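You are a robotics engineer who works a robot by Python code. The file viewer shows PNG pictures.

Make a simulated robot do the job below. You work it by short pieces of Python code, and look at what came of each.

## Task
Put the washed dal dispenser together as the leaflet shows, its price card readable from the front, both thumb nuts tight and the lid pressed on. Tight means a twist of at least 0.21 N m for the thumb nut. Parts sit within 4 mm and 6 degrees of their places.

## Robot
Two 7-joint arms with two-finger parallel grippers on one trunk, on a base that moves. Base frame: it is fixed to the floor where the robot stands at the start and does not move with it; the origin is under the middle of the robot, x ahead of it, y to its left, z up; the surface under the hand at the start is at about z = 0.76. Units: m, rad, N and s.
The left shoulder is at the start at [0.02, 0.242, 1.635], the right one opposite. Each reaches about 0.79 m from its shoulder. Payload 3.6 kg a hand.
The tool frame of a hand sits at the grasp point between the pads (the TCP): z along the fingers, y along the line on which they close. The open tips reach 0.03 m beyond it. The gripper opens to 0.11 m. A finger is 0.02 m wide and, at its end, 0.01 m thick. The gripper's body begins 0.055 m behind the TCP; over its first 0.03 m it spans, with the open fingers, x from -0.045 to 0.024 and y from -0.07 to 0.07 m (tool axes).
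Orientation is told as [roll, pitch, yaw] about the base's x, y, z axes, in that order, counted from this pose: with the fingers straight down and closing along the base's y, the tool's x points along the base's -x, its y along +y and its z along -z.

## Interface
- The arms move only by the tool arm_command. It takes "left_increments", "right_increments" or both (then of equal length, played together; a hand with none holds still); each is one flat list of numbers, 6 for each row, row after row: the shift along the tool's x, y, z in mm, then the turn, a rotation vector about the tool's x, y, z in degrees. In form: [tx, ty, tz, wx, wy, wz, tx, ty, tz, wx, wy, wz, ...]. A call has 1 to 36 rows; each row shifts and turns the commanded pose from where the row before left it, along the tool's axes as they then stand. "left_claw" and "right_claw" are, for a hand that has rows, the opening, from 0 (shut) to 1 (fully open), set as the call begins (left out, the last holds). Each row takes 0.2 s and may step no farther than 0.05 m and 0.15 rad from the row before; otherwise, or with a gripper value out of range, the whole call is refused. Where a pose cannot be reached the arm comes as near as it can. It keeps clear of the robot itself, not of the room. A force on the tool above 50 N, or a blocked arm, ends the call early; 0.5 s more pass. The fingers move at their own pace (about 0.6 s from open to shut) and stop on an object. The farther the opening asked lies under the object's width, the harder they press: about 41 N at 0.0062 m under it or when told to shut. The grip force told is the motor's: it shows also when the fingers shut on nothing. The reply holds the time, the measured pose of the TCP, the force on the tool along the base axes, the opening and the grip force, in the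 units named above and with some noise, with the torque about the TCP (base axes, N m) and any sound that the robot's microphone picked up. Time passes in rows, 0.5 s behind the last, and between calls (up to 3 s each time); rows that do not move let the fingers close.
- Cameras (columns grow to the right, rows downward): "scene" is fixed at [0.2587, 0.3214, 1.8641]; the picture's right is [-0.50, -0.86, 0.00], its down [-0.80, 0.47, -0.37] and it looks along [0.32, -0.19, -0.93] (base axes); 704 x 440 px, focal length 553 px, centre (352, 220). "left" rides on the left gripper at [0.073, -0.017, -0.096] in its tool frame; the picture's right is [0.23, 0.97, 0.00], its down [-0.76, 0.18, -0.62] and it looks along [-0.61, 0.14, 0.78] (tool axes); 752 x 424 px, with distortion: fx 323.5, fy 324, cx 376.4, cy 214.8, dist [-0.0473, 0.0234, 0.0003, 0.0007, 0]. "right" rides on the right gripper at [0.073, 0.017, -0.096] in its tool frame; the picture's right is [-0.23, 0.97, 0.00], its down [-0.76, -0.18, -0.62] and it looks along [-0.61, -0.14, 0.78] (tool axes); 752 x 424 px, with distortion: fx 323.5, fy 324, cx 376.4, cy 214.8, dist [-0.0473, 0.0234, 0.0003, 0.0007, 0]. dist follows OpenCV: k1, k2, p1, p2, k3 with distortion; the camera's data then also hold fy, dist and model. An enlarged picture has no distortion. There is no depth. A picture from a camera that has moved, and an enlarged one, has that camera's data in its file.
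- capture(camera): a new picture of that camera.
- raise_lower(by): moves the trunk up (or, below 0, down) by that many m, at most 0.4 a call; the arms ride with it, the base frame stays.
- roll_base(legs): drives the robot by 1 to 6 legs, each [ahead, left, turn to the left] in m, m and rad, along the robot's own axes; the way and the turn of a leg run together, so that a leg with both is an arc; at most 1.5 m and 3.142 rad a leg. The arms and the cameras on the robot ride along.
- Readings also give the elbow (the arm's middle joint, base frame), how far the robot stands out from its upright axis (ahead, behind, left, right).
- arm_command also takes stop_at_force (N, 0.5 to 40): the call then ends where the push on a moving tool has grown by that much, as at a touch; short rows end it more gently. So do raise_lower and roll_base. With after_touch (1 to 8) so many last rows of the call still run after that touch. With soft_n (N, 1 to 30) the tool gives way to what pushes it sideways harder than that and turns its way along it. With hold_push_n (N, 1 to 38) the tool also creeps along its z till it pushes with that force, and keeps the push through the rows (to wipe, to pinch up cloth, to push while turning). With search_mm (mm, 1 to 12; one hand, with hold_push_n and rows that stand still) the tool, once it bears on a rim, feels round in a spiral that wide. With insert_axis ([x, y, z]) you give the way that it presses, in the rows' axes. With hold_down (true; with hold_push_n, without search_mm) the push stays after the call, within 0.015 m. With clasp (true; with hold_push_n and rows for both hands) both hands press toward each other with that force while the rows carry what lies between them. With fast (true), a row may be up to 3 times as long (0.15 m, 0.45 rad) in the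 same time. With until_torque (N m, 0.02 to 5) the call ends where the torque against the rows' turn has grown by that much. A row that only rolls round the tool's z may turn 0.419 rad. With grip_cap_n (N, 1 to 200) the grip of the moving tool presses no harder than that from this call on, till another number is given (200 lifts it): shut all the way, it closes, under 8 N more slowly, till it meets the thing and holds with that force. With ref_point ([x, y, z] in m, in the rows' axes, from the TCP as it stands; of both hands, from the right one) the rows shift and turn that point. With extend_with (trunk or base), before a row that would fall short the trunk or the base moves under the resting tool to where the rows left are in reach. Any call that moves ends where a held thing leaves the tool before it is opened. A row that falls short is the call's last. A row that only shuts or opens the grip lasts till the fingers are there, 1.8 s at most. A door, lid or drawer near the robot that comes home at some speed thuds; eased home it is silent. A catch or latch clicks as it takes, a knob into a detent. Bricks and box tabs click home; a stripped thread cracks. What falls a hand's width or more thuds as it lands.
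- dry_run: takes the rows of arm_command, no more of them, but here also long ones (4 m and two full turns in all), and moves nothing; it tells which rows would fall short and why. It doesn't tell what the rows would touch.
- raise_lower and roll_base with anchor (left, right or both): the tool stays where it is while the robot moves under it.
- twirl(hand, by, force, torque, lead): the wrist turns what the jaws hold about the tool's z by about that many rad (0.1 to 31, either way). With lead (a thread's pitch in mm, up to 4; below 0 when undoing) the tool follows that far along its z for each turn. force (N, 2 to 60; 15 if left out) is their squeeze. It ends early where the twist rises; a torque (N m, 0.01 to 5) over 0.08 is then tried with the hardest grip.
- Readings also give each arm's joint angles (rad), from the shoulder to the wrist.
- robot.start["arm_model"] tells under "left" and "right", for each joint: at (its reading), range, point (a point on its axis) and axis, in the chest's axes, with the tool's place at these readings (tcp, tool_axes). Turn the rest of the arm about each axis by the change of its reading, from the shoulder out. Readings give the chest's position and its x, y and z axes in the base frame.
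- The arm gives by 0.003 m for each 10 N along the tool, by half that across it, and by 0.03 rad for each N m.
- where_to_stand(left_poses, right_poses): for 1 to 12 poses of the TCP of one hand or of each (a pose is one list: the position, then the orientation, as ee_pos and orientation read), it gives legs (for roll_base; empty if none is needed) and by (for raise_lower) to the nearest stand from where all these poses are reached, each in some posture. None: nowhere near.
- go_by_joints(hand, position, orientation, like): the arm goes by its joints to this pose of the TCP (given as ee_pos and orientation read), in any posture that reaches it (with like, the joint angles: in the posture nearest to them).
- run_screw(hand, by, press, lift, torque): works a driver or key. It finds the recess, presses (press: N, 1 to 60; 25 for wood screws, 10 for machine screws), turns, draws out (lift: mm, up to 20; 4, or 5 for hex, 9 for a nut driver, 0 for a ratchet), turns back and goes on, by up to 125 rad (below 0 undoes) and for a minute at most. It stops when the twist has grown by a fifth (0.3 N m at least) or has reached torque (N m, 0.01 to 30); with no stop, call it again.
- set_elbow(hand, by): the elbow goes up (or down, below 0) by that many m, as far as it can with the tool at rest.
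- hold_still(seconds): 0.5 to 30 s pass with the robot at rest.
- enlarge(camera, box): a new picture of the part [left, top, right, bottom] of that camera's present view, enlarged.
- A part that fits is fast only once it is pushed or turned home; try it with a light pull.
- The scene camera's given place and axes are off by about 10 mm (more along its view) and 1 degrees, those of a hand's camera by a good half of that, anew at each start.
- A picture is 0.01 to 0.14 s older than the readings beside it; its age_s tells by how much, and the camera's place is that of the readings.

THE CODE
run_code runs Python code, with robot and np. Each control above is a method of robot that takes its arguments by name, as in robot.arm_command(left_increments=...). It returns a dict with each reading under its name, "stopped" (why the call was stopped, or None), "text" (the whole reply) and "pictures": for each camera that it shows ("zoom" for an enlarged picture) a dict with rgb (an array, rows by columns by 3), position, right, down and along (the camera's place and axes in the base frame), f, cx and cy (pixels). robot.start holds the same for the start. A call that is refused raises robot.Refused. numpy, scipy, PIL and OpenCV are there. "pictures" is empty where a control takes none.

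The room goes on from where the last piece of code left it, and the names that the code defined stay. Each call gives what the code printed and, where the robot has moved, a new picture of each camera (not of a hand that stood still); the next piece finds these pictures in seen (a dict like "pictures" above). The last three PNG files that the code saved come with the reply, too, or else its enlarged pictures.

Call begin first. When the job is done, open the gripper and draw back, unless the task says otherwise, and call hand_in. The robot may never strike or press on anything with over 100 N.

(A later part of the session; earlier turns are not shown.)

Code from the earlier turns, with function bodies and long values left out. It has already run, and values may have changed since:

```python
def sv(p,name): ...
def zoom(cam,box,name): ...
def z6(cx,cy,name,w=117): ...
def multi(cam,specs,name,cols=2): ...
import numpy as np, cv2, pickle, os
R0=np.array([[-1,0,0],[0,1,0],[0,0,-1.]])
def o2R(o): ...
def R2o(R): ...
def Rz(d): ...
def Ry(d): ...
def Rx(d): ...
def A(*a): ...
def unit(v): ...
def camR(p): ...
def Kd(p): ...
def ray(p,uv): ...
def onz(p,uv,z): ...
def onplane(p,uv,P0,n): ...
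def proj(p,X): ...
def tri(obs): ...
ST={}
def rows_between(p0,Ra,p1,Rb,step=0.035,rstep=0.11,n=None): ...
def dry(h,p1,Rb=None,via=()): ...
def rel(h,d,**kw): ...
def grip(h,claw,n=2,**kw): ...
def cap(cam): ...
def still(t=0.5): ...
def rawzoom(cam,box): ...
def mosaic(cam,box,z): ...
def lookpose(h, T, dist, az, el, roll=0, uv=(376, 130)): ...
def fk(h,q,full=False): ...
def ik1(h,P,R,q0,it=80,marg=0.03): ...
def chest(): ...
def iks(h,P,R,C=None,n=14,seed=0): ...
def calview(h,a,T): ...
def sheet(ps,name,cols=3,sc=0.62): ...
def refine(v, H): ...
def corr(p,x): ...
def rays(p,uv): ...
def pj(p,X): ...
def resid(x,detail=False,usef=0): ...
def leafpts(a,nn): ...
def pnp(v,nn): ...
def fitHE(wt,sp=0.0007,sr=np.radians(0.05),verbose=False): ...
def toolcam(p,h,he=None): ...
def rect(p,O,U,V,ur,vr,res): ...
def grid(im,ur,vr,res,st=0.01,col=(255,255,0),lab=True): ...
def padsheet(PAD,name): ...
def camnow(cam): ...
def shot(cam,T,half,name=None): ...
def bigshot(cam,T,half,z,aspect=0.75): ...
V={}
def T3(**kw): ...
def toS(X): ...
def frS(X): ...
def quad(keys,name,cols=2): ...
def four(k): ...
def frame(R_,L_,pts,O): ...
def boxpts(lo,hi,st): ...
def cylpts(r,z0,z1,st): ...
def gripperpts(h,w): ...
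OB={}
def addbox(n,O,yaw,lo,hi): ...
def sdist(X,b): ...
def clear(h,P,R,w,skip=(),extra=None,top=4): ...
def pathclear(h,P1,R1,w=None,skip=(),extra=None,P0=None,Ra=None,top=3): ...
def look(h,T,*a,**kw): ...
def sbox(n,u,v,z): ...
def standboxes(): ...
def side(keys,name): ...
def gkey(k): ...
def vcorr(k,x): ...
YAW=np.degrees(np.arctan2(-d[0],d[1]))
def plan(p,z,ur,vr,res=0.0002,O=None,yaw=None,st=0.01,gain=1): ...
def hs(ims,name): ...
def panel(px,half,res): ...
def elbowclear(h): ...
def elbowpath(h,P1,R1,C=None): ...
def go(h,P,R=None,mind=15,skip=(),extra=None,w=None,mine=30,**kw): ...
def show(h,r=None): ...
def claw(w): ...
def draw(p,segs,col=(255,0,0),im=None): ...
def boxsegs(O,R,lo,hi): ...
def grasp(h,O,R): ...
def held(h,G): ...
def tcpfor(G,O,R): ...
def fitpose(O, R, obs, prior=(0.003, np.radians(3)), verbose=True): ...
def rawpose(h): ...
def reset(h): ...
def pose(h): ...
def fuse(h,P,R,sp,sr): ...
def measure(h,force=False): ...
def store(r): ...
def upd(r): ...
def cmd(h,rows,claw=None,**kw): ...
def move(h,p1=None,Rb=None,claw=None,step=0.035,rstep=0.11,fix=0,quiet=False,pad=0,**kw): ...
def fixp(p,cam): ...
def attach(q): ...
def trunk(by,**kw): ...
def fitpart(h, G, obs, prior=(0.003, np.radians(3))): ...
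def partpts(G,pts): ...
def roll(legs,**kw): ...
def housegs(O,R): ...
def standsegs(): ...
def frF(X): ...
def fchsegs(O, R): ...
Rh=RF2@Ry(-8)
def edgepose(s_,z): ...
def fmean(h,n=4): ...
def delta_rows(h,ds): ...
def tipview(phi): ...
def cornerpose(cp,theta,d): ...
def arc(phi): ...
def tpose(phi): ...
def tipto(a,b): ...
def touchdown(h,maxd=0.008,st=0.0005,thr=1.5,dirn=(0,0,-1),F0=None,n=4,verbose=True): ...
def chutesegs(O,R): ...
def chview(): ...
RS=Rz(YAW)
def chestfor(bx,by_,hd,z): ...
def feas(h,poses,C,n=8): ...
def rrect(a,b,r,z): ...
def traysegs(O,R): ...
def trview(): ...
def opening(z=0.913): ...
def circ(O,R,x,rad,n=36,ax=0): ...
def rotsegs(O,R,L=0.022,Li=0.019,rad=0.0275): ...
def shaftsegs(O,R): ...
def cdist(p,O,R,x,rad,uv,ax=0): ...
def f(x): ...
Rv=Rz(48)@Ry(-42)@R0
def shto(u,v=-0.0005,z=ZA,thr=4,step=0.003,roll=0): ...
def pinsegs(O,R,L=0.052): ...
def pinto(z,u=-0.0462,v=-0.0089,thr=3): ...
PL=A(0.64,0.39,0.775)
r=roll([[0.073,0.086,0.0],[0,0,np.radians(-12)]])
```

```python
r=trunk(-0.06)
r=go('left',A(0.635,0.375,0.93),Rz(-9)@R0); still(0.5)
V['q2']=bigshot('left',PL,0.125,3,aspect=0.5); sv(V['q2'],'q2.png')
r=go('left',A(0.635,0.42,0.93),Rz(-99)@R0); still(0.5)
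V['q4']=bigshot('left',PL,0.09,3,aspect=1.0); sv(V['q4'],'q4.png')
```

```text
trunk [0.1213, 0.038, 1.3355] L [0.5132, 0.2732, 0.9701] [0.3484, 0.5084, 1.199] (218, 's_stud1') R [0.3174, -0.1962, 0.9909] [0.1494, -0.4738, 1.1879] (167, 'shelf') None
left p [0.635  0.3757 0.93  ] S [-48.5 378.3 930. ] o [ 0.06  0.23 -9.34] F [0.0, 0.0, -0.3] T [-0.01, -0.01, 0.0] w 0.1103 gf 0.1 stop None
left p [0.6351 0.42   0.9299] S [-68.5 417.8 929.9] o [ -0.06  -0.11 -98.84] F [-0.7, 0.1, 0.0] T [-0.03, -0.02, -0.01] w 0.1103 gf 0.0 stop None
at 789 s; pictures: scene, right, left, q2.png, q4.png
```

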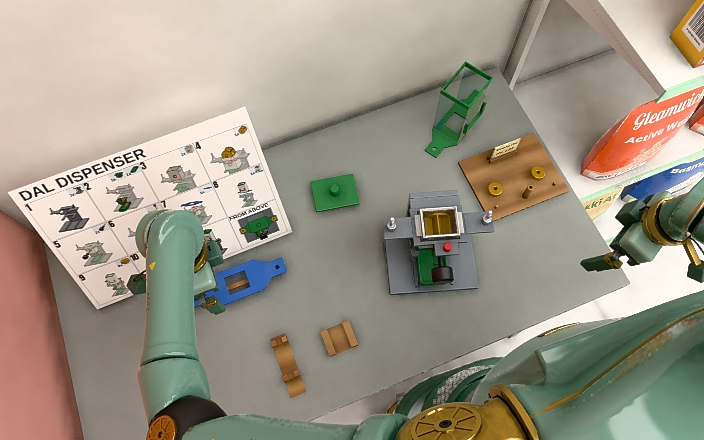

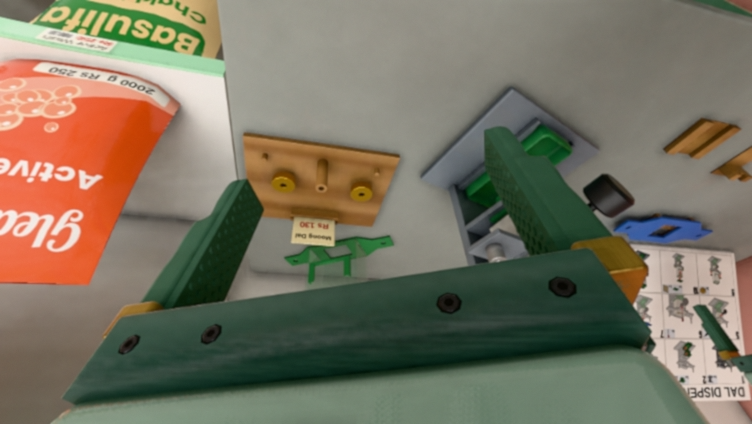

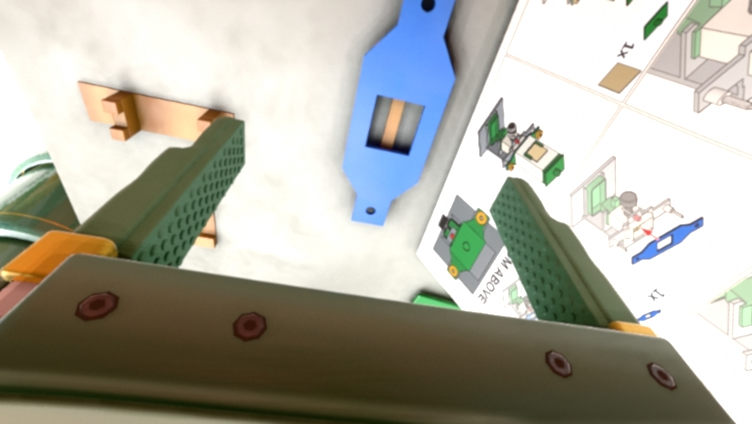

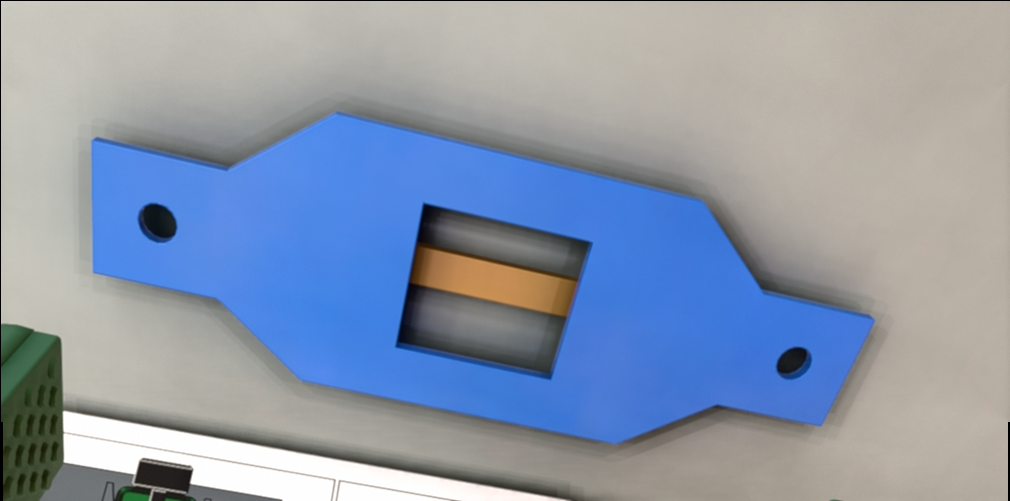

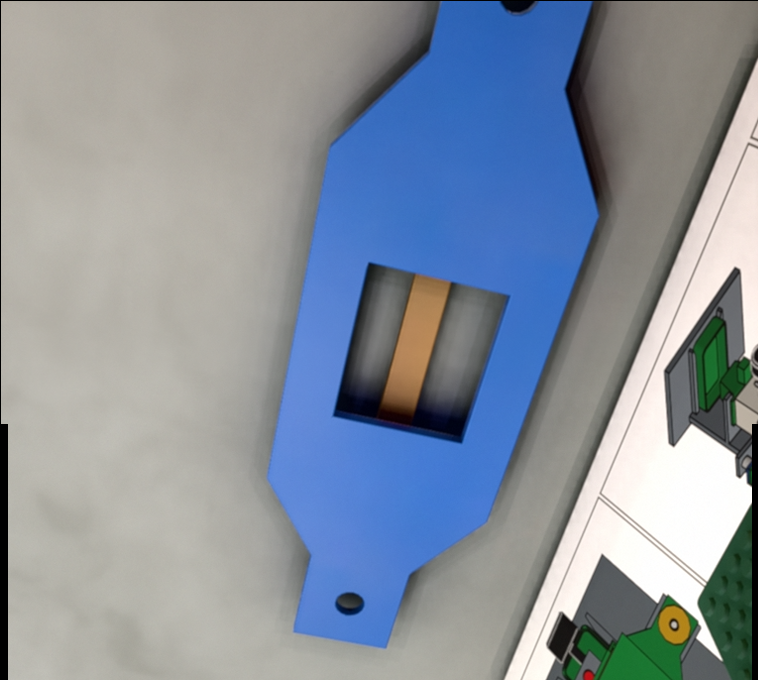

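```python
pts={'hR':dict(q1=(151,183),q2=(157,223),q4=(350,603)),'hL':dict(q1=(760,312),q2=(793,362)),
'wFR':dict(q1=(403,182),q2=(423,203),q4=(333,415)),'wFL':dict(q1=(567,218),q2=(592,242),q4=(369,262)),'wBL':dict(q1=(528,310),q2=(551,379),q4=(509,295)),'wBR':dict(q1=(380,281),q2=(396,347),q4=(462,442)),
'cFR':dict(q1=(318,110),q2=(336,115),q4=(268,478)),'cBR':dict(q1=(293,299),q2=(303,381),q4=(487,521)),'cBL':dict(q1=(590,358),q2=(617,444),q4=(598,214)),'cFL':dict(q1=(678,191),q2=(706,203),q4=(332,147))}
X={}
for k,o in pts.items():
    X[k],e=T3(**o); print(k,X[k].round(4),e)
zt=np.mean([X[k][2] for k in X]); print(zt)
for view in ['q1','q2','q4']:
    Y={k:onz(V[view],pts[k][view],zt) for k in pts if view in pts[k]}
    c=np.mean([Y[k] for k in Y if k[0] in 'wc'],0); d=(Y['cFL']+Y['cBL']-Y['cFR']-Y['cBR']); yaw=np.degrees(np.arctan2(d[1],d[0]))-90
    print(view,c,yaw,{k:((Y[k]-c)@Rz(yaw)*1000)[:2].round(1).tolist() for k in Y})
```

```text
hR [0.6372 0.3021 0.7753] [0.16 0.05 0.12]
hL [0.6626 0.4709 0.7759] [0.58 0.58]
wFR [0.6283 0.3681 0.7755] [0.51 0.24 0.31]
wFL [0.6351 0.4111 0.7752] [0.63 0.52 0.25]
wBL [0.6721 0.4057 0.775 ] [0.36 0.45 0.14]
wBR [0.6657 0.3624 0.775 ] [0.53 0.43 0.11]
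cFR [0.6101 0.3469 0.775 ] [0.17 0.09 0.25]
cBR [0.6769 0.3367 0.7753] [0.64 0.67 0.04]
cBL [0.6906 0.4274 0.7755] [0.35 0.48 0.22]
cFL [0.6241 0.4374 0.7743] [0.85 1.09 0.4 ]
0.7752048135159149
q1 [0.6503 0.3865 0.7752] -8.545017082956619 {'hR': [-0.1, -85.6], 'hL': [0.2, 85.1], 'wFR': [-18.4, -21.8], 'wFL': [-18.3, 21.6], 'wBL': [18.4, 21.8], 'wBR': [18.9, -22.1], 'cFR': [-34.2, -45.0], 'cBR': [33.9, -45.9], 'cBL': [33.9, 46.2], 'cFL': [-34.3, 45.2]}
q2 [0.6503 0.3874 0.7752] -8.56141052938598 {'hR': [-0.2, -86.3], 'hL': [-0.1, 85.4], 'wFR': [-19.0, -22.2], 'wFL': [-18.9, 21.6], 'wBL': [18.8, 21.7], 'wBR': [18.8, -22.0], 'cFR': [-33.8, -46.0], 'cBR': [34.0, -45.5], 'cBL': [34.0, 46.1], 'cFL': [-33.9, 46.3]}
q4 [0.6505 0.387  0.7752] -8.827546878195449 {'hR': [-0.1, -85.8], 'wFR': [-19.1, -21.8], 'wFL': [-18.8, 21.8], 'wBL': [18.6, 21.8], 'wBR': [18.8, -21.7], 'cFR': [-33.7, -46.0], 'cBR': [33.9, -45.7], 'cBL': [33.7, 45.8], 'cFL': [-33.4, 45.9]}
at 789 s; pictures: none, as the robot has not moved
```

```python
PLO=A(0.6503,0.387,0.7752); PLR=Rz(-8.6)
def platesegs(O,R):
    out=[(-34,-45.6),(-17,-68.5),(-17,-100),(17,-100),(17,-68.5),(34,-45.6),(34,45.6),(17,68.5),(17,100),(-17,100),(-17,68.5),(-34,45.6)]
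    P=[O+R@A(a/1000,b/1000,0) for a,b in out]
    s=[(P[i],P[(i+1)%12]) for i in range(12)]
    s+=boxsegs(O,R,A(-0.0188,-0.0218,-0.00001),A(0.0188,0.0218,0))
    for sg in (-1,1): s+=circ(O+R@A(0,sg*0.0856,0),R,0,0.005,16,ax=2)
    return s
Rg=Rz(-98.6)@R0
GP=PLO+PLR@A(0,0.015,0)
print(pathclear('left',A(GP[0],GP[1],0.795),Rg,w=0.078,skip=('plate',)))
print(dry('left',A(GP[0],GP[1],0.795),Rg))
r=go('left',A(GP[0],GP[1],0.83),Rg,claw=claw(0.078),skip=('plate',),mind=5,fix=1)
V['q5']=fixp(rawzoom('left',[150,0,650,282]),'left')
sv({'rgb':draw(V['q5'],platesegs(PLO,PLR))},'a.png')
```

```text
[(3.3, 'body', 'leaflet', 1.0), (4.9, 'fing', 'leaflet', 1.0), (5.0, 'fing', 'table', 1.0)]
every row is in reach
Traceback (most recent call last):
  File "code160", line 13, in <module>
    r=go('left',A(GP[0],GP[1],0.83),Rg,claw=claw(0.078),skip=('plate',),mind=5,fix=1)
  File "code40", line 15, in go
    if c and c[0][0]<mind: raise RuntimeError('too close %s'%c)
                           ^^^^^^^^^^^^^^^^^^^^^^^^^^^^^^^^^^^^
RuntimeError: too close [(-9.8, 'fing', 'leaflet', 1.0), (24.2, 'body', 'leaflet', 1.0), (38.7, 'fing', 'leaflet2', 1.0)]
at 789 s; pictures: scene
```

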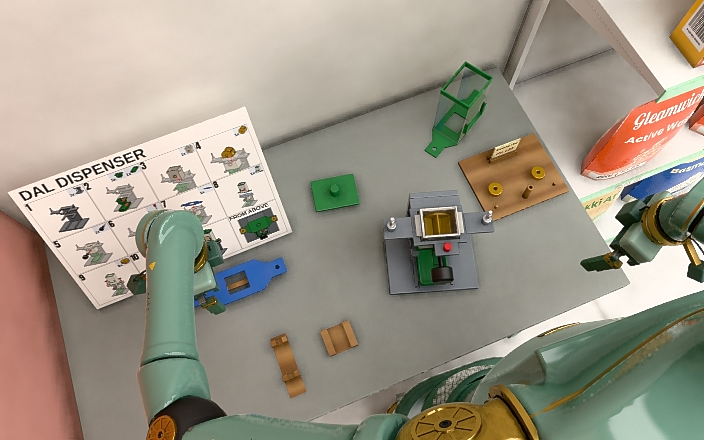

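```python
for uv in [(505,680),(758,55)]: print(((onz(V['q4'],uv,0.76)-PLO)@PLR*1000).round(1))
for uv in [(64,410),(580,500)]: print(((onz(V['q2'],uv,0.76)-PLO)@PLR*1000).round(1))
a=T3(q1=(153,406),q4=(590,676)); print(((a[0]-PLO)@PLR*1000).round(1),a[1])
r=grip('left',claw(0.077),2)
```

```text
[  65.3 -119.4  -15.2]
[ 62.4  85.1 -15.2]
[  65.5 -115.1  -15.2]
[ 62.7  46.1 -15.2]
[ 79.2 -85.4  16.4] [0.01 0.01]
left p [0.6349 0.419  0.9301] S [-68.2 416.9 930.1] o [ -0.06  -0.11 -98.72] F [-0.1, -0.1, 0.3] T [0.01, -0.02, 0.0] w 0.0766 gf 0.1 stop None
   > left_mean force: [-0.11, 0.19, 0.1]
at 790 s; pictures: scene, left
```

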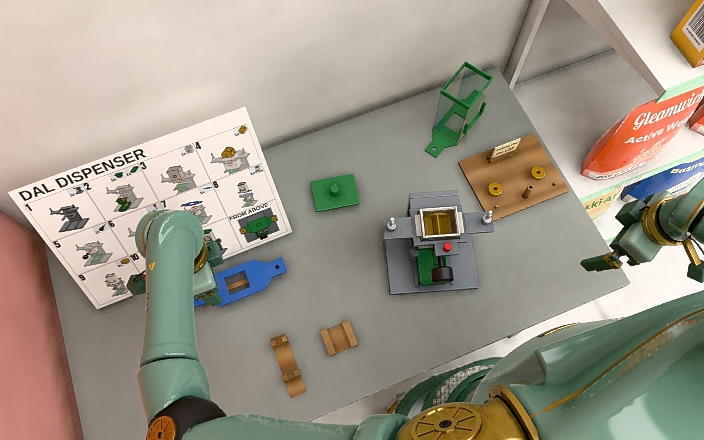

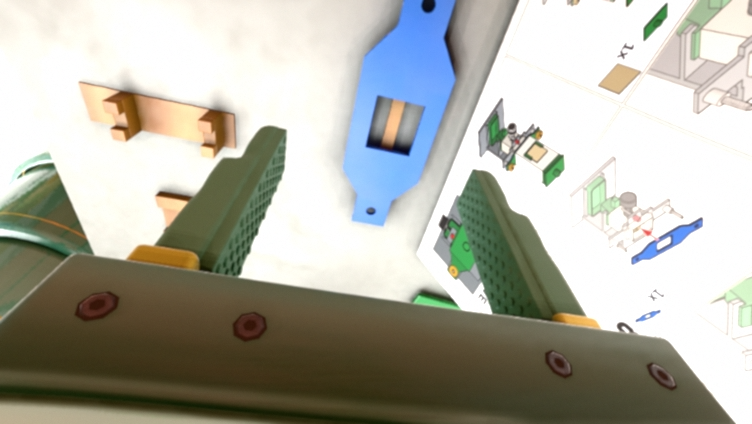

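```python
r=go('left',A(GP[0],GP[1],0.83),Rg,skip=('plate','leaflet'),mind=5,fix=1)
V['q5']=fixp(rawzoom('left',[150,0,650,282]),'left')
r=move('left',A(GP[0],GP[1],0.7955),Rg,step=0.005,stop_at_force=3)
V['q6']=fixp(rawzoom('left',[150,0,650,282]),'left')
hs([draw(V[k],platesegs(PLO,PLR)) for k in ['q5','q6']],'a.png')
```

```text
left p [0.6525 0.4018 0.8299] S [-44.7 409.4 829.9] o [ -0.06  -0.11 -98.72] F [-0.3, 0.0, 0.4] T [-0.02, -0.01, 0.01] w 0.0766 gf 0.1 stop None
left p [0.6526 0.4019 0.7957] S [-44.7 409.6 795.7] o [ -0.06  -0.17 -98.72] F [-0.3, -0.3, 0.0] T [0.02, 0.04, -0.01] w 0.0766 gf 0.0 stop None
at 794 s; pictures: scene, left, a.png
```

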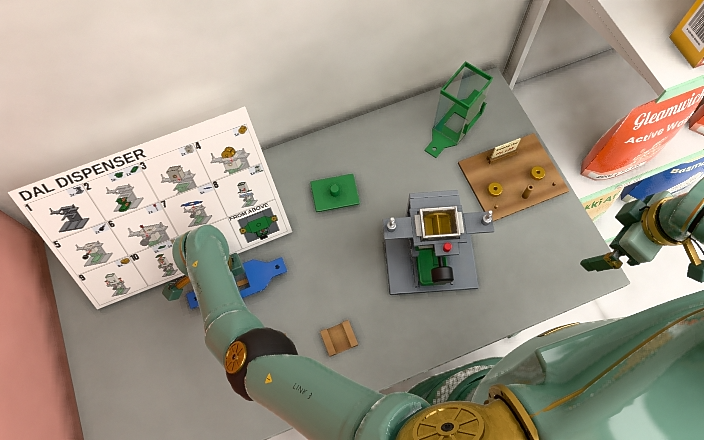

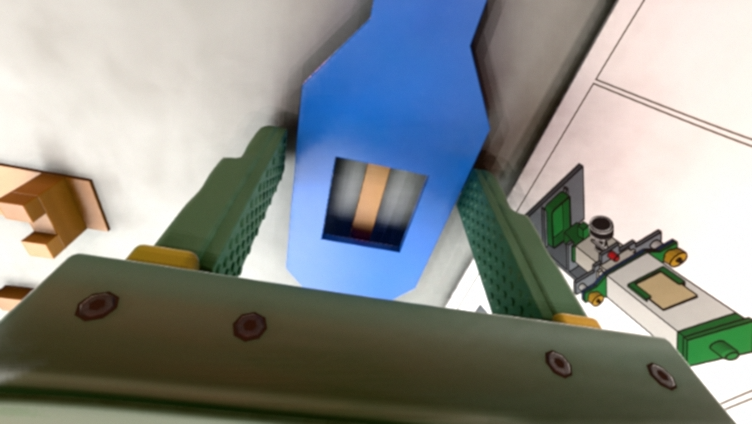

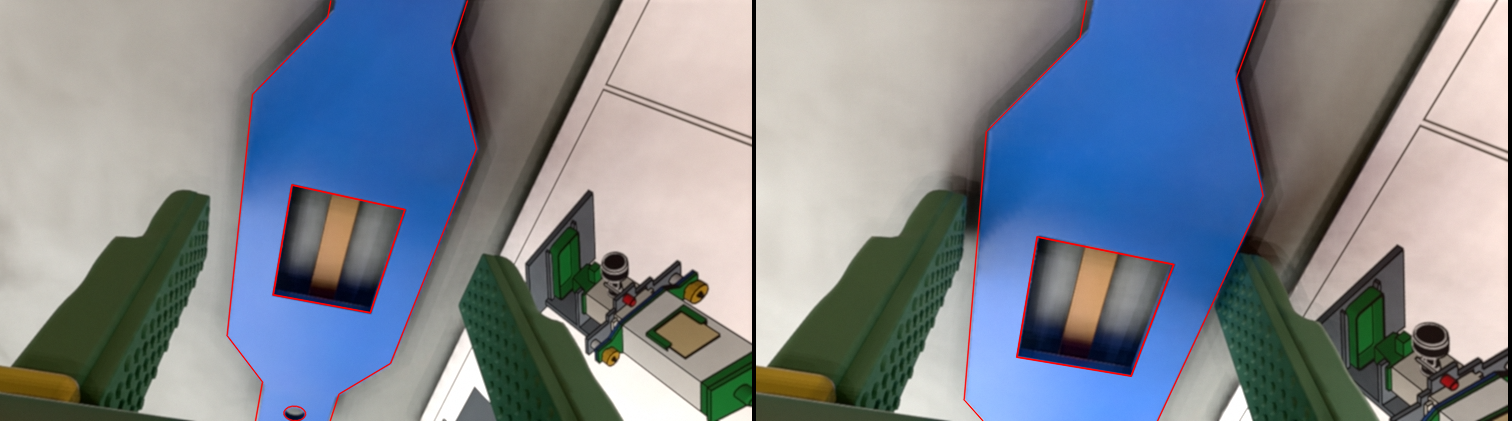

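```python
F0=fmean('left',4)
r=grip('left',claw(0.0625),5)
Gpl=grasp('left',PLO,PLR)
P,R=pose('left')
if r['left_grasp_force']>15:
    r=move('left',P+A(0,0,0.015),R,step=0.003)
    still(1)
    print(fmean('left',4)-F0)
O_,R_=held('left',Gpl)
V['q7']=fixp(rawzoom('left',[150,0,650,310]),'left')
V['q8']=shot('scene',O_,0.13)
hs([draw(V[k],platesegs(O_,R_)) for k in ['q7','q8']],'a.png')
```

```text
left p [0.6526 0.4019 0.796 ] S [-44.7 409.7 796. ] o [  0.     0.23 -98.72] F [-0.9, -0.2, -0.4] T [0.02, -0.01, -0.02] w 0.067 gf 24.8 stop None
   > left_mean force: [0.05, 0.02, -0.03]
left p [0.6528 0.402  0.8112] S [-44.5 409.8 811.2] o [  0.06   0.23 -98.72] F [-0.3, -0.1, -0.4] T [0.03, -0.02, 0.02] w 0.067 gf 24.3 stop None
[ 0.07 -0.02 -0.25]
at 799 s; pictures: scene, left, a.png
```

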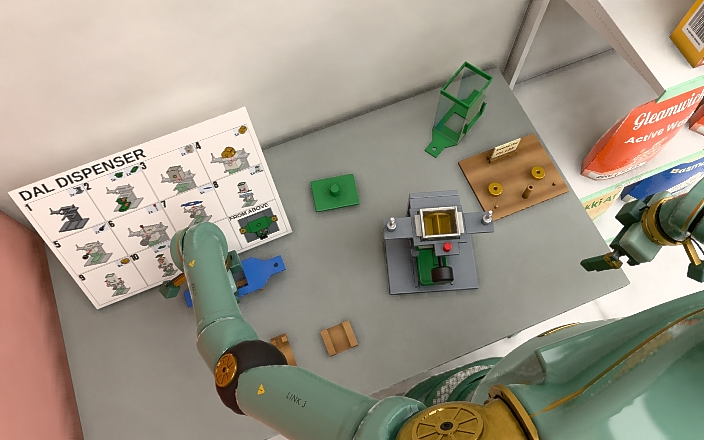

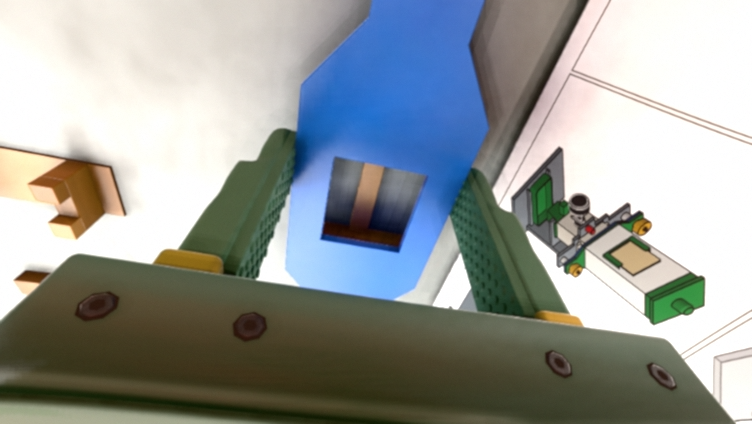

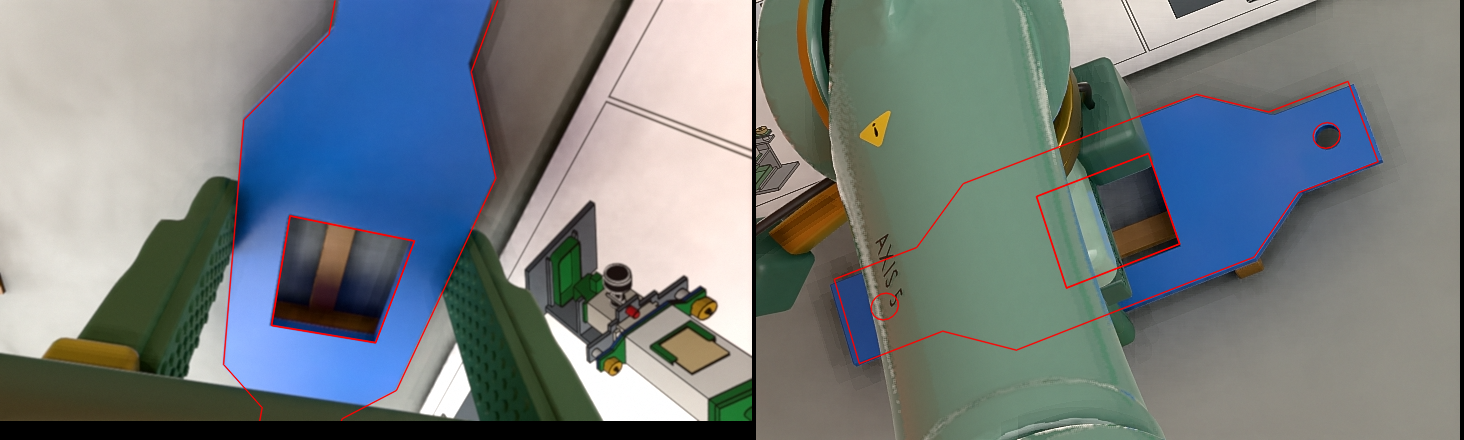

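```python
OB.pop('plate',None)
addbox('pcradle',A(PLO[0],PLO[1],0),-8.6,A(-0.04,-0.045,0.76),A(0.04,0.045,0.771))
expl=partpts(Gpl,np.vstack([boxpts(A(-0.034,-0.046,-0.004),A(0.034,0.046,0),0.017),boxpts(A(-0.017,-0.1,-0.004),A(0.017,0.1,0),0.017)]))
P,R=pose('left')
r=move('left',P+A(-0.03,0.004,0.05),R,step=0.01)
Pt,Rt=tcpfor(Gpl,A(0.57,0.33,0.99),Rz(-15))
r=go('left',Pt,Rt,extra=expl,step=0.02,rstep=0.05,mind=10)
Pt,Rt=tcpfor(Gpl,frS(A(0,0,0.99)),RS)
r=go('left',Pt,Rt,extra=expl,step=0.02,rstep=0.05,mind=10)
Pt,Rt=tcpfor(Gpl,frS(A(0,0,0.968)),RS)
r=move('left',Pt,Rt,step=0.004,fix=1,stop_at_force=3)
O_,R_=held('left',Gpl); print(toS(O_),R2o(R_@R0))
def studsegs():
    s=[]
    for sg in (-1,1):
        for z,rad in [(0.959,0.004),(0.930,0.008)]: s+=circ(frS(A(0,sg*0.0856,z)),RS,0,rad,16,ax=2)
    return s
V['q9']=shot('right',frS(A(0,-0.0856,0.96)),0.05)
V['q10']=shot('scene',frS(A(0,-0.0856,0.96)),0.05)
hs([draw(V[k],studsegs(),col=(0,255,0),im=draw(V[k],platesegs(O_,R_))) for k in ['q9','q10']],'a.png')
```

```text
left p [0.6231 0.4062 0.861 ] S [-72.9 400.1 861. ] o [  0.     0.23 -98.72] F [0.6, 0.1, 0.6] T [0.03, 0.01, -0.03] w 0.067 gf 24.6 stop None
left p [0.5745 0.344  1.0108] S [ -88.   322.6 1010.8] o [   0.17    0.   -104.68] F [-0.3, 0.0, -0.2] T [0.03, 0.01, 0.0] w 0.067 gf 24.1 stop None
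left p [0.5139 0.0304 1.0104] S [   0.1   15.6 1010.4] o [   0.06   -0.06 -116.83] F [0.2, -0.1, 0.0] T [0.01, -0.01, 0.0] w 0.067 gf 24.2 stop None
left p [0.5137 0.0294 0.9891] S [  0.3  14.6 989.1] o [   0.06   -0.06 -116.83] F [0.8, 0.4, -1.0] T [0.0, -0.02, 0.03] w 0.067 gf 24.1 stop None
[ 0.0002 -0.0005  0.9682] [ 0.0001 -0.0004 -0.4696]
at 810 s; pictures: scene, left, a.png
```

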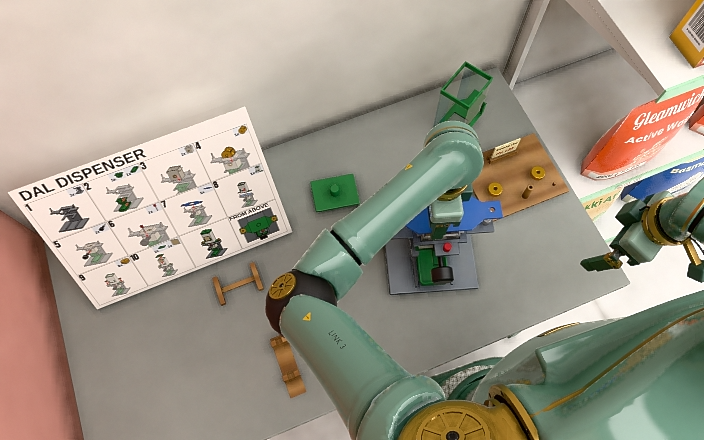

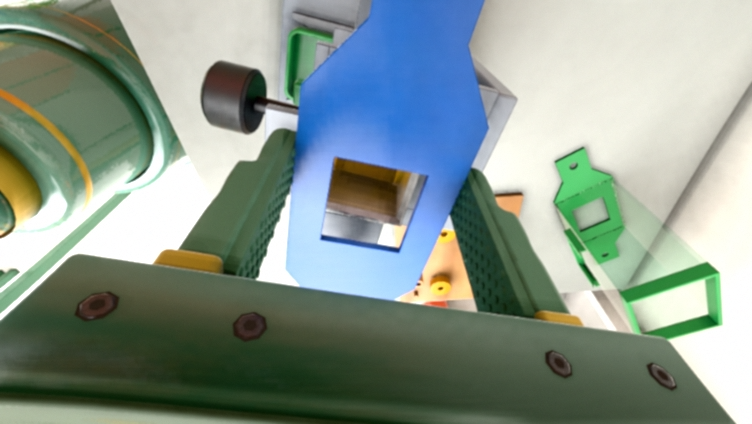

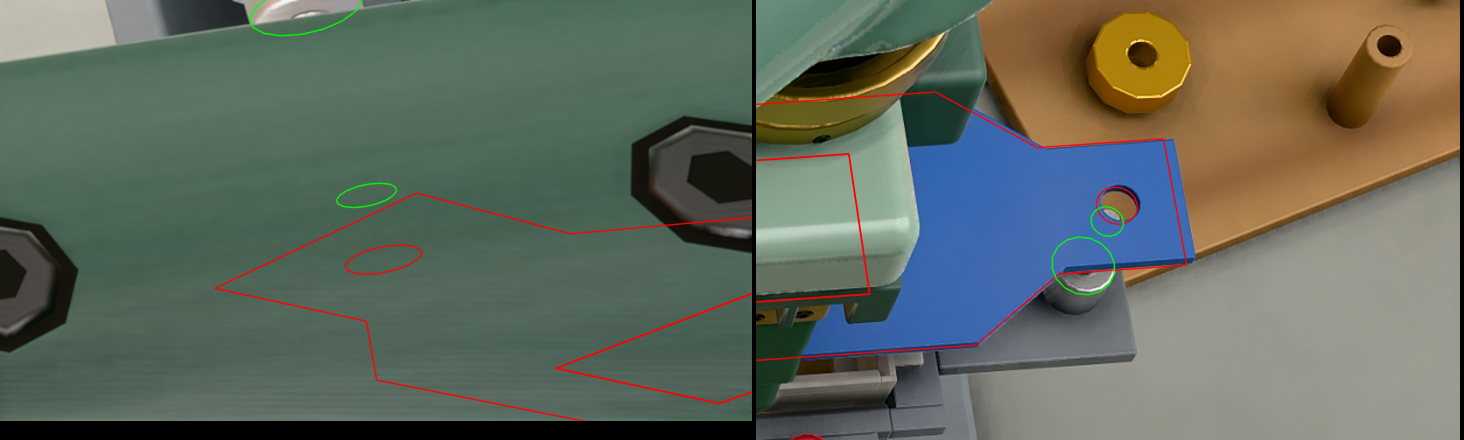

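```python
F0=fmean('left',5)
def plto(z,u=0,v=0,yaw=0,thr=2.5,step=0.0015):
    Pt,Rt=tcpfor(Gpl,frS(A(u,v,z)),RS@Rz(yaw))
    r=move('left',Pt,Rt,step=step,stop_at_force=thr,quiet=True)
    r2=cmd('left',[[0]*6]*4); F=np.array(r2['left_mean force'])-F0
    print('top',(toS(held('left',Gpl)[0])*1000).round(1),'F',(F@RS).round(1),'T',(np.array(ST['left_torque'])@RS).round(2),r['stopped'])
    return r,F
for z in (0.9625,0.9595,0.955,0.945):
    r,F=plto(z)
    if r['stopped'] or F[2]>0.7: break
O_,R_=held('left',Gpl)
V['q10']=shot('scene',frS(A(0,-0.0856,0.95)),0.05); V['q7']=fixp(rawzoom('left',[150,0,650,310]),'left')
hs([draw(V[k],platesegs(O_,R_)) for k in ['q7','q10']],'a.png')
```

```text
top [  0.2   0.2 962.2] F [-0.2 -0.   0. ] T [-0.02  0.02  0.06] None
top [  0.    0.2 959.7] F [ 0.1  0.1 -0.1] T [-0.01 -0.02  0.  ] None
top [ -0.2  -0.1 955. ] F [-0.1  0.2 -0. ] T [ 0.01 -0.02  0.03] None
top [ -0.3   0.1 944.9] F [-0.2 -0.   0. ] T [ 0.03 -0.03  0.06] None
at 820 s; pictures: scene, left, a.png
```

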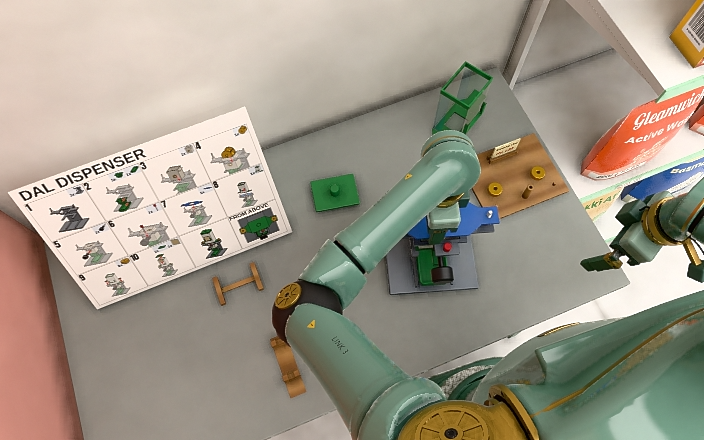

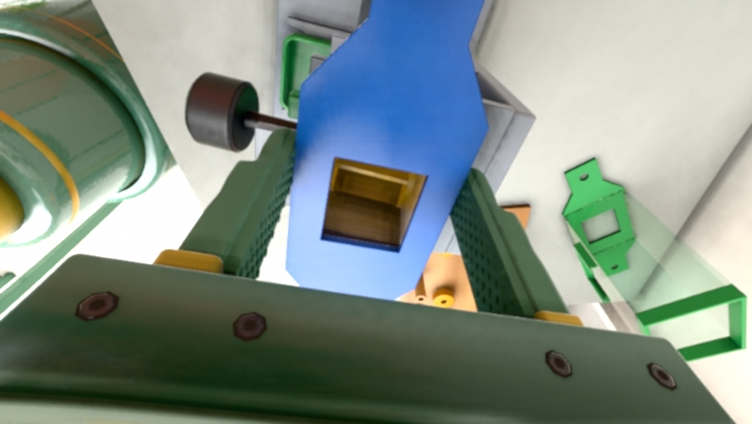

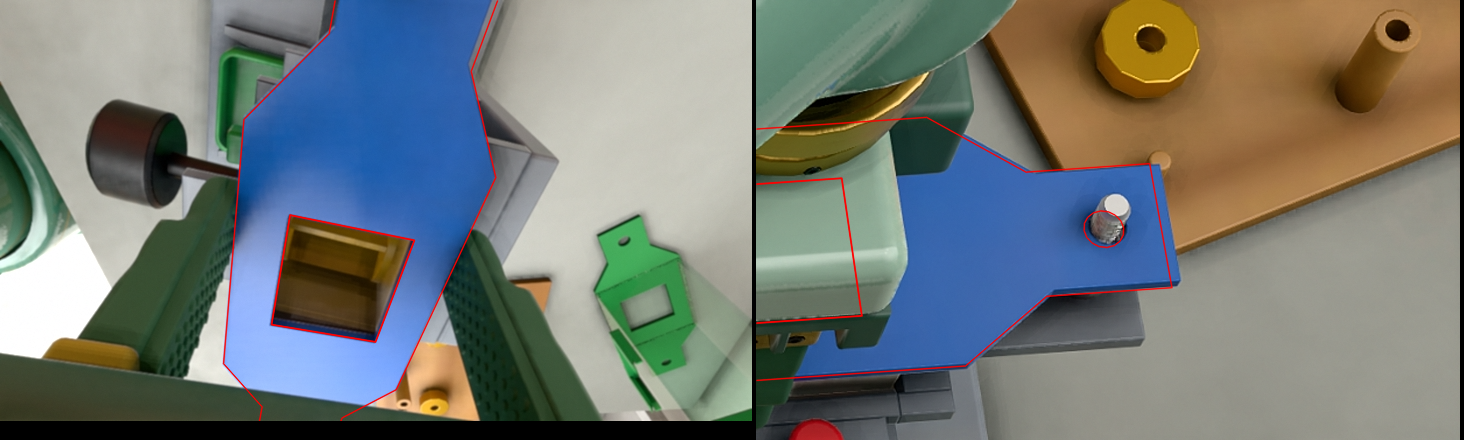

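```python
Pv=A(0.385,-0.11,0.95)
print(dry('right',Pv,Rv))
r=go('right',Pv,Rv); still(0.5)
V['k11']=shot('right',frS(A(-0.02,-0.03,0.905)),0.085)
d,F=touchdown('left',maxd=0.014,st=0.001,thr=3.0,F0=F0)
O_,R_=held('left',Gpl); print(toS(O_))
V['k12']=shot('right',frS(A(-0.02,-0.03,0.905)),0.085)
hs([V[k]['rgb'] for k in ['k11','k12']],'a.png')
```

```text
every row is in reach
right p [ 0.3846 -0.1101  0.9493] S [ -51.5 -168.3  949.3] o [ -0.06 -41.77  47.9 ] F [-0.1, 0.4, 0.0] T [0.0, 0.03, -0.01] w 0.1095 gf 0.0 stop None
1.0:[-0.  -0.1 -0. ] 2.0:[-0.   0.3 -0.1] 3.0:[1.2 0.3 0.3] 4.0:[-0.1  0.   0. ] 5.0:[0.1 0.  0.1] 6.0:[0.1 0.2 0.1] 7.0:[0.1 0.1 0.3] 8.0:[-0.   0.3  0. ] 9.0:[-0.  -0.2  0.3] 10.0:[-0.  -0.   0.1] 11.0:[-0.2  0.2  1.4] 12.0:[-1.2  0.2  4.3]
left p [0.5134 0.0304 0.954 ] S [ -0.4  15.4 954. ] o [   0.11    0.17 -116.77] F [-1.6, 0.3, 3.4] T [0.12, 0.05, 0.04] w 0.067 gf 24.7 stop None
[-0.0004  0.0003  0.9331]
at 836 s; pictures: scene, right, left, a.png
```

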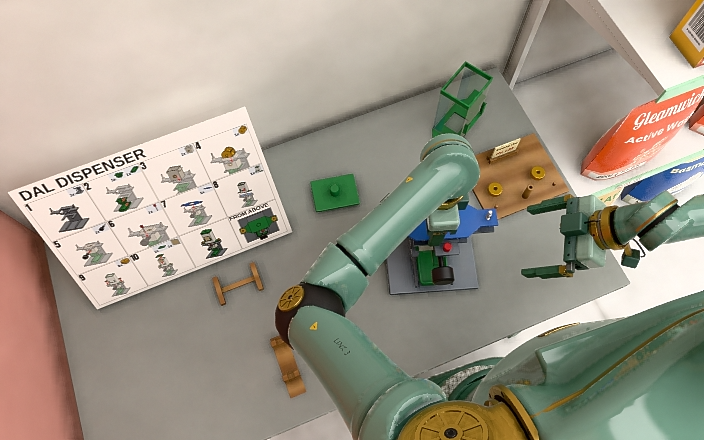

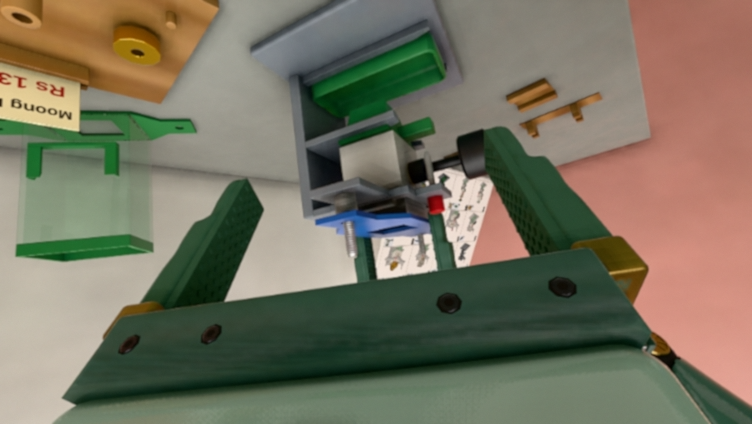

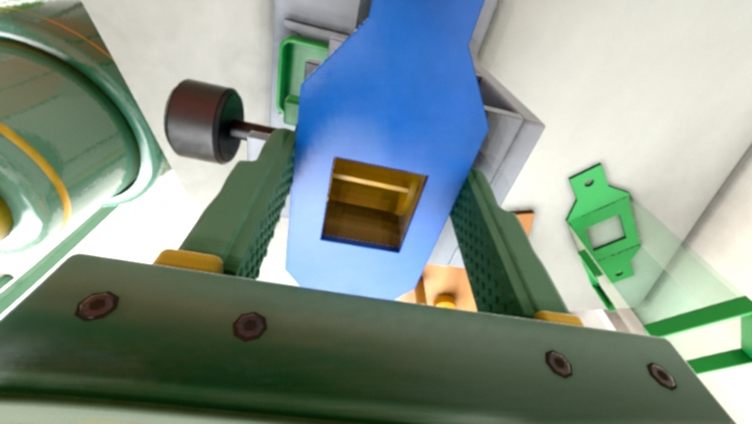

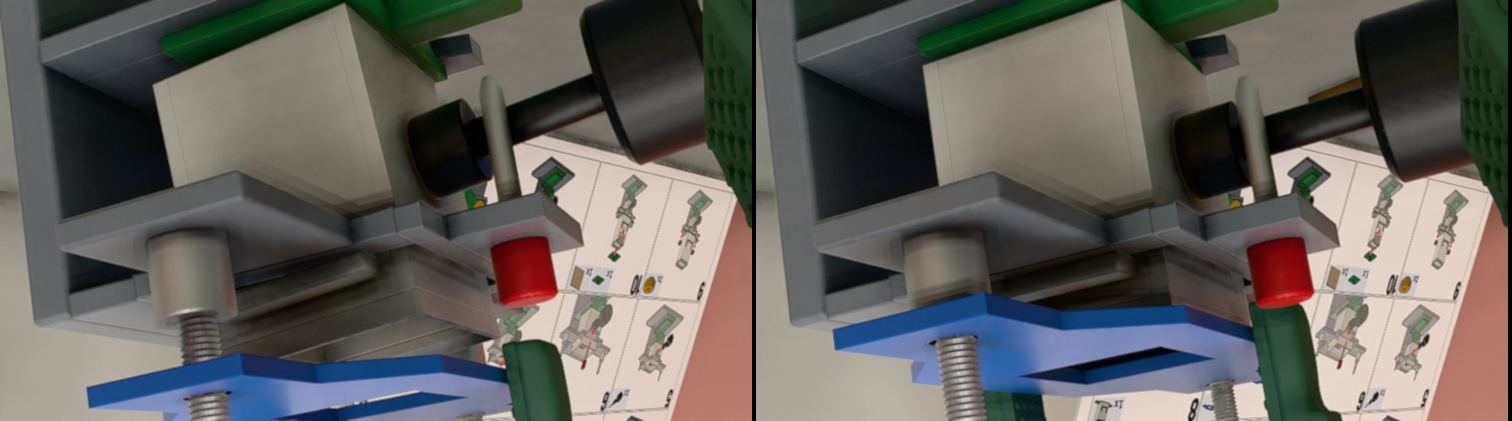

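```python
r=cmd('left',delta_rows('left',[A(0,0,0.0008)])+[[0]*6]*2)
r=grip('left',claw(0.079),4)
P,R=pose('left')
r=move('left',P+A(0,0,0.03),R,step=0.005,stop_at_force=3)
r=move('left',P+A(0,0,0.08),R,step=0.02)
sbox('s_plate',(-34,34),(-46,46),(930,936)); sbox('s_plate2',(-17,17),(-102,102),(930,936))
V['k12']=shot('right',frS(A(-0.02,-0.03,0.905)),0.085)
V['k13']=bigshot('left',frS(A(0,0,0.934)),0.08,2,aspect=1.0)
hs([V['k12']['rgb'],draw(V['k13'],platesegs(frS(A(0,0,0.934)),RS))],'a.png')
```

```text
left p [0.5136 0.0304 0.9549] S [ -0.3  15.5 954.9] o [   0.23    0.06 -116.77] F [-0.2, -0.6, -0.6] T [-0.02, -0.02, -0.02] w 0.079 gf 0.0 stop None
   > left_mean force: [-0.16, -0.34, 0.2]
left p [0.5137 0.0304 0.9849] S [ -0.1  15.6 984.9] o [   0.23    0.06 -116.77] F [-0.2, 0.9, -0.8] T [-0.01, -0.01, -0.01] w 0.079 gf 0.0 stop None
left p [0.5134 0.0304 1.0352] S [  -0.4   15.4 1035.2] o [   0.34    0.17 -116.77] F [0.0, 0.0, -0.1] T [0.03, 0.0, -0.01] w 0.079 gf 0.0 stop None
at 840 s; pictures: scene, left, a.png
```

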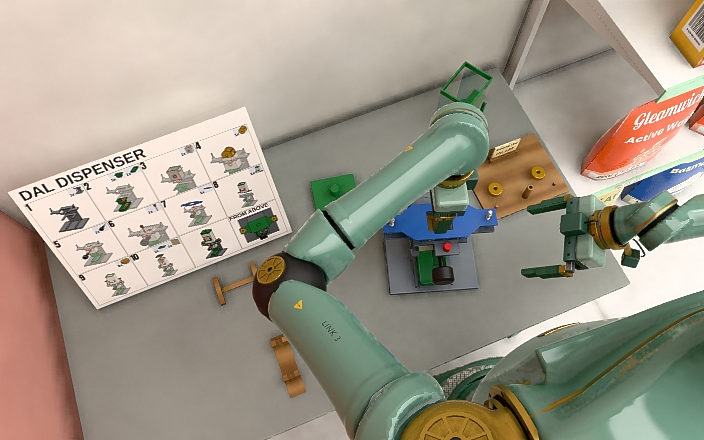

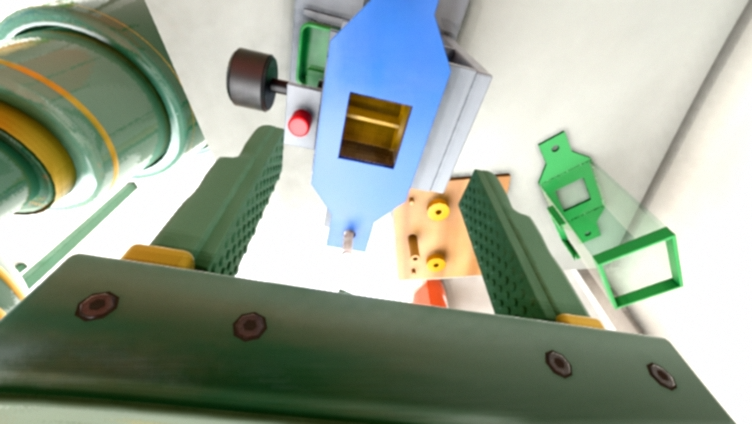

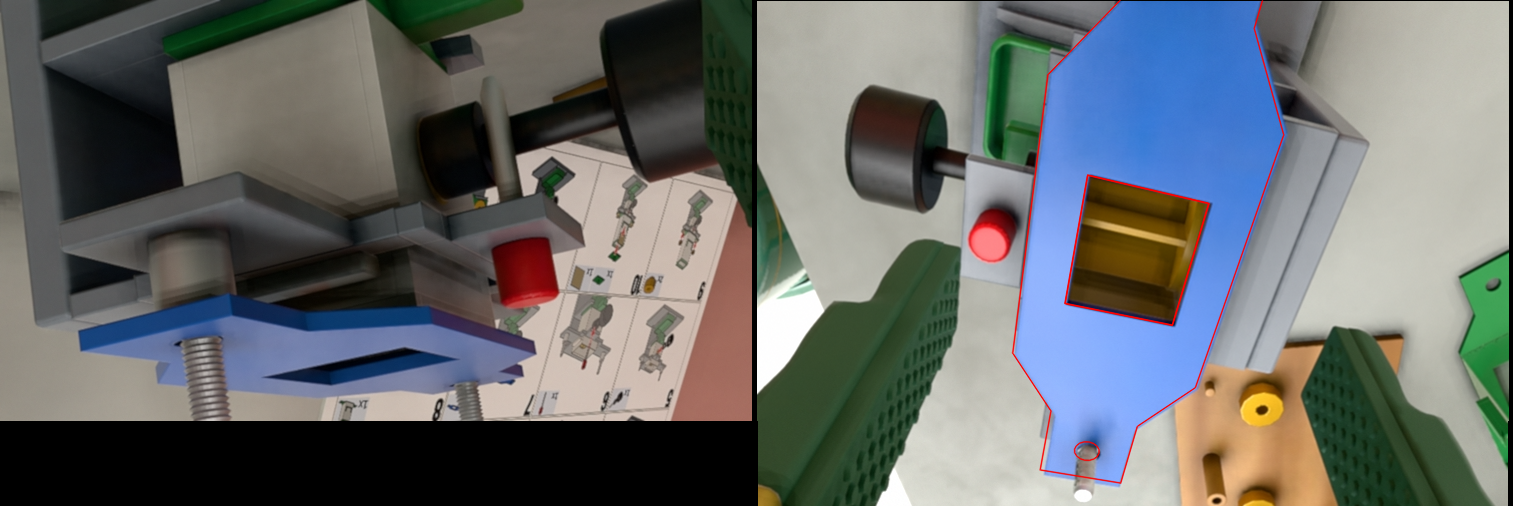

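```python
r=go('left',A(0.55,0.16,1.06),Rz(-60)@R0,claw=1.0)
r=go('right',A(0.27,-0.27,1.05),Rz(10)@Ry(-20)@R0)
def rollcheck(dx,dy,dth):
    bx,by_,hd=ST['robot x, y, heading']; c,Rc=chest(); out=[]
    for h in ('left','right'):
        pts=fk(h,np.array(ST[h+'_joint angles']),True)[2]@Rc.T+c
        X=np.vstack([np.linspace(pts[1],pts[3],6),np.linspace(pts[3],pts[5],10)]); P,R=pose(h)
        best=(999,); bg=(999,)
        for t in np.linspace(0,1,9):
            Q=Rz(dth*t); B=A(bx,by_,0); D=A(dx,dy,0)*t
            Y=(X-B)@Q.T+B+D
            d=min((round(float(sdist(Y,OB[n_]).min()-0.048)*1000),n_,t) for n_ in OB); best=min(best,d)
            g=clear(h,Q@(P-B)+B+D,Q@R,ST[h+'_grip_width'])[0]; bg=min(bg,tuple(g))
        print(h,'arm',best,'hand',bg,'tcp',(Q@(P-B)+B+D).round(3),'elbow',(Q@(pts[3]-B)+B+D).round(3))
rollcheck(0,0,24)
Rh=Rz(21)@Ry(-12)@R0
for z in (1.28,1.32,1.36):
    C=chestfor(0.107,0.036,12,z); print(z,feas('right',[(A(0.7346,-0.2088,0.895),Rh),(A(0.7346,-0.2088,0.96),Rh)],C))
for z in (1.4,1.46,1.52):
    C=chestfor(0.107,0.036,12,z); print(z,feas('right',[(frS(A(0,0,1.12)),Rz(YAW)@Ry(-12)@R0),(frS(A(0,0,1.06)),Rz(YAW)@Ry(-12)@R0)],C))
```

```text
left p [0.5514 0.159  1.0608] S [ -24.8  147.3 1060.8] o [ -0.23  -0.11 -60.16] F [0.7, -0.8, -0.6] T [-0.01, -0.01, -0.01] w 0.11 gf 0.0 stop None
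Traceback (most recent call last):
  File "code168", line 2, in <module>
    r=go('right',A(0.27,-0.27,1.05),Rz(10)@Ry(-20)@R0)
  File "code40", line 19, in go
    if 'every row' not in t: raise RuntimeError(t)
                             ^^^^^^^^^^^^^^^^^^^^^
RuntimeError: right hand would fall short: row 2, 3 (row 2: joint 4 at its end (1 is at the shoulder); short by 0.047 m and 0.157 rad; the last pose is in reach with the trunk moved by 0.1 m; with extend_with the robot looks for a place from which the rows are in reach)
at 843 s; pictures: scene, left
```

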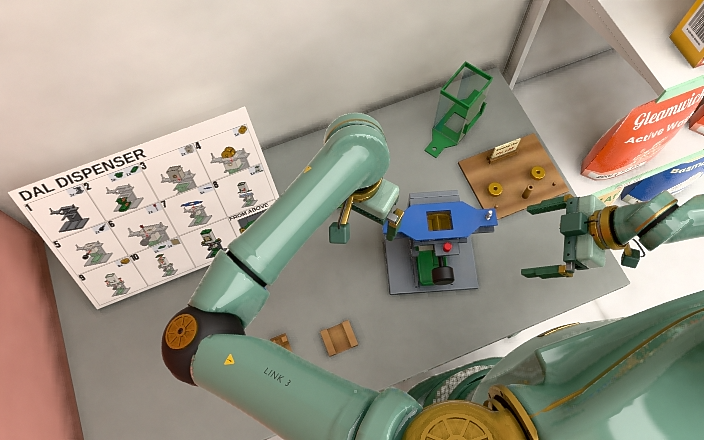

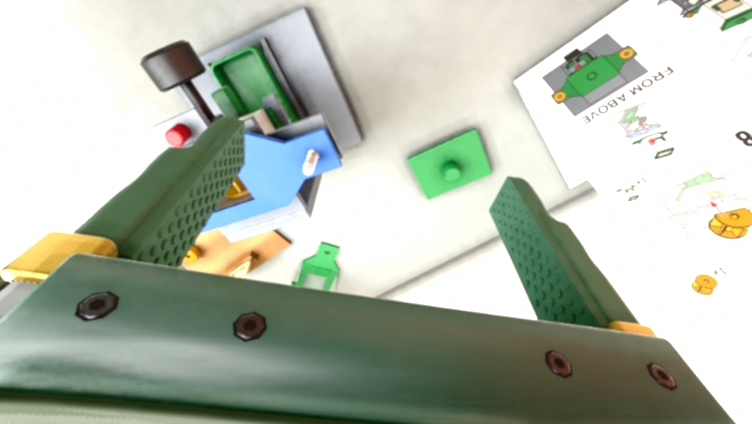

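```python
V['d1']=shot('left',LID,0.075)
r=go('right',A(0.345,-0.27,1.03),Rz(10)@Ry(-8)@R0)
def rollcheck(dx,dy,dth):
    bx,by_,hd=ST['robot x, y, heading']; c,Rc=chest(); out=[]
    for h in ('left','right'):
        pts=fk(h,np.array(ST[h+'_joint angles']),True)[2]@Rc.T+c
        X=np.vstack([np.linspace(pts[1],pts[3],6),np.linspace(pts[3],pts[5],10)]); P,R=pose(h)
        best=(999,); bg=(999,)
        for t in np.linspace(0,1,9):
            Q=Rz(dth*t); B=A(bx,by_,0); D=A(dx,dy,0)*t
            Y=(X-B)@Q.T+B+D
            d=min((round(float(sdist(Y,OB[n_]).min()-0.048)*1000),n_,t) for n_ in OB); best=min(best,d)
            g=clear(h,Q@(P-B)+B+D,Q@R,ST[h+'_grip_width'])[0]; bg=min(bg,tuple(g))
        print(h,'arm',best,'hand',bg,'tcp',(Q@(P-B)+B+D).round(3),'elbow',(Q@(pts[3]-B)+B+D).round(3))
rollcheck(0,0,24)
Rh=Rz(21)@Ry(-12)@R0
for z in (1.28,1.32,1.36):
    C=chestfor(0.107,0.036,12,z); print(z,feas('right',[(A(0.7346,-0.2088,0.895),Rh),(A(0.7346,-0.2088,0.96),Rh)],C))
for z in (1.4,1.46,1.52):
    C=chestfor(0.107,0.036,12,z); print(z,feas('right',[(frS(A(0,0,1.12)),Rz(YAW)@Ry(-12)@R0),(frS(A(0,0,1.06)),Rz(YAW)@Ry(-12)@R0)],C))
```

```text
Traceback (most recent call last):
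  File "code169", line 1, in <module>
    V['d1']=shot('left',LID,0.075)
                        ^^^
NameError: name 'LID' is not defined
at 843 s; pictures: none, as the robot has not moved
```

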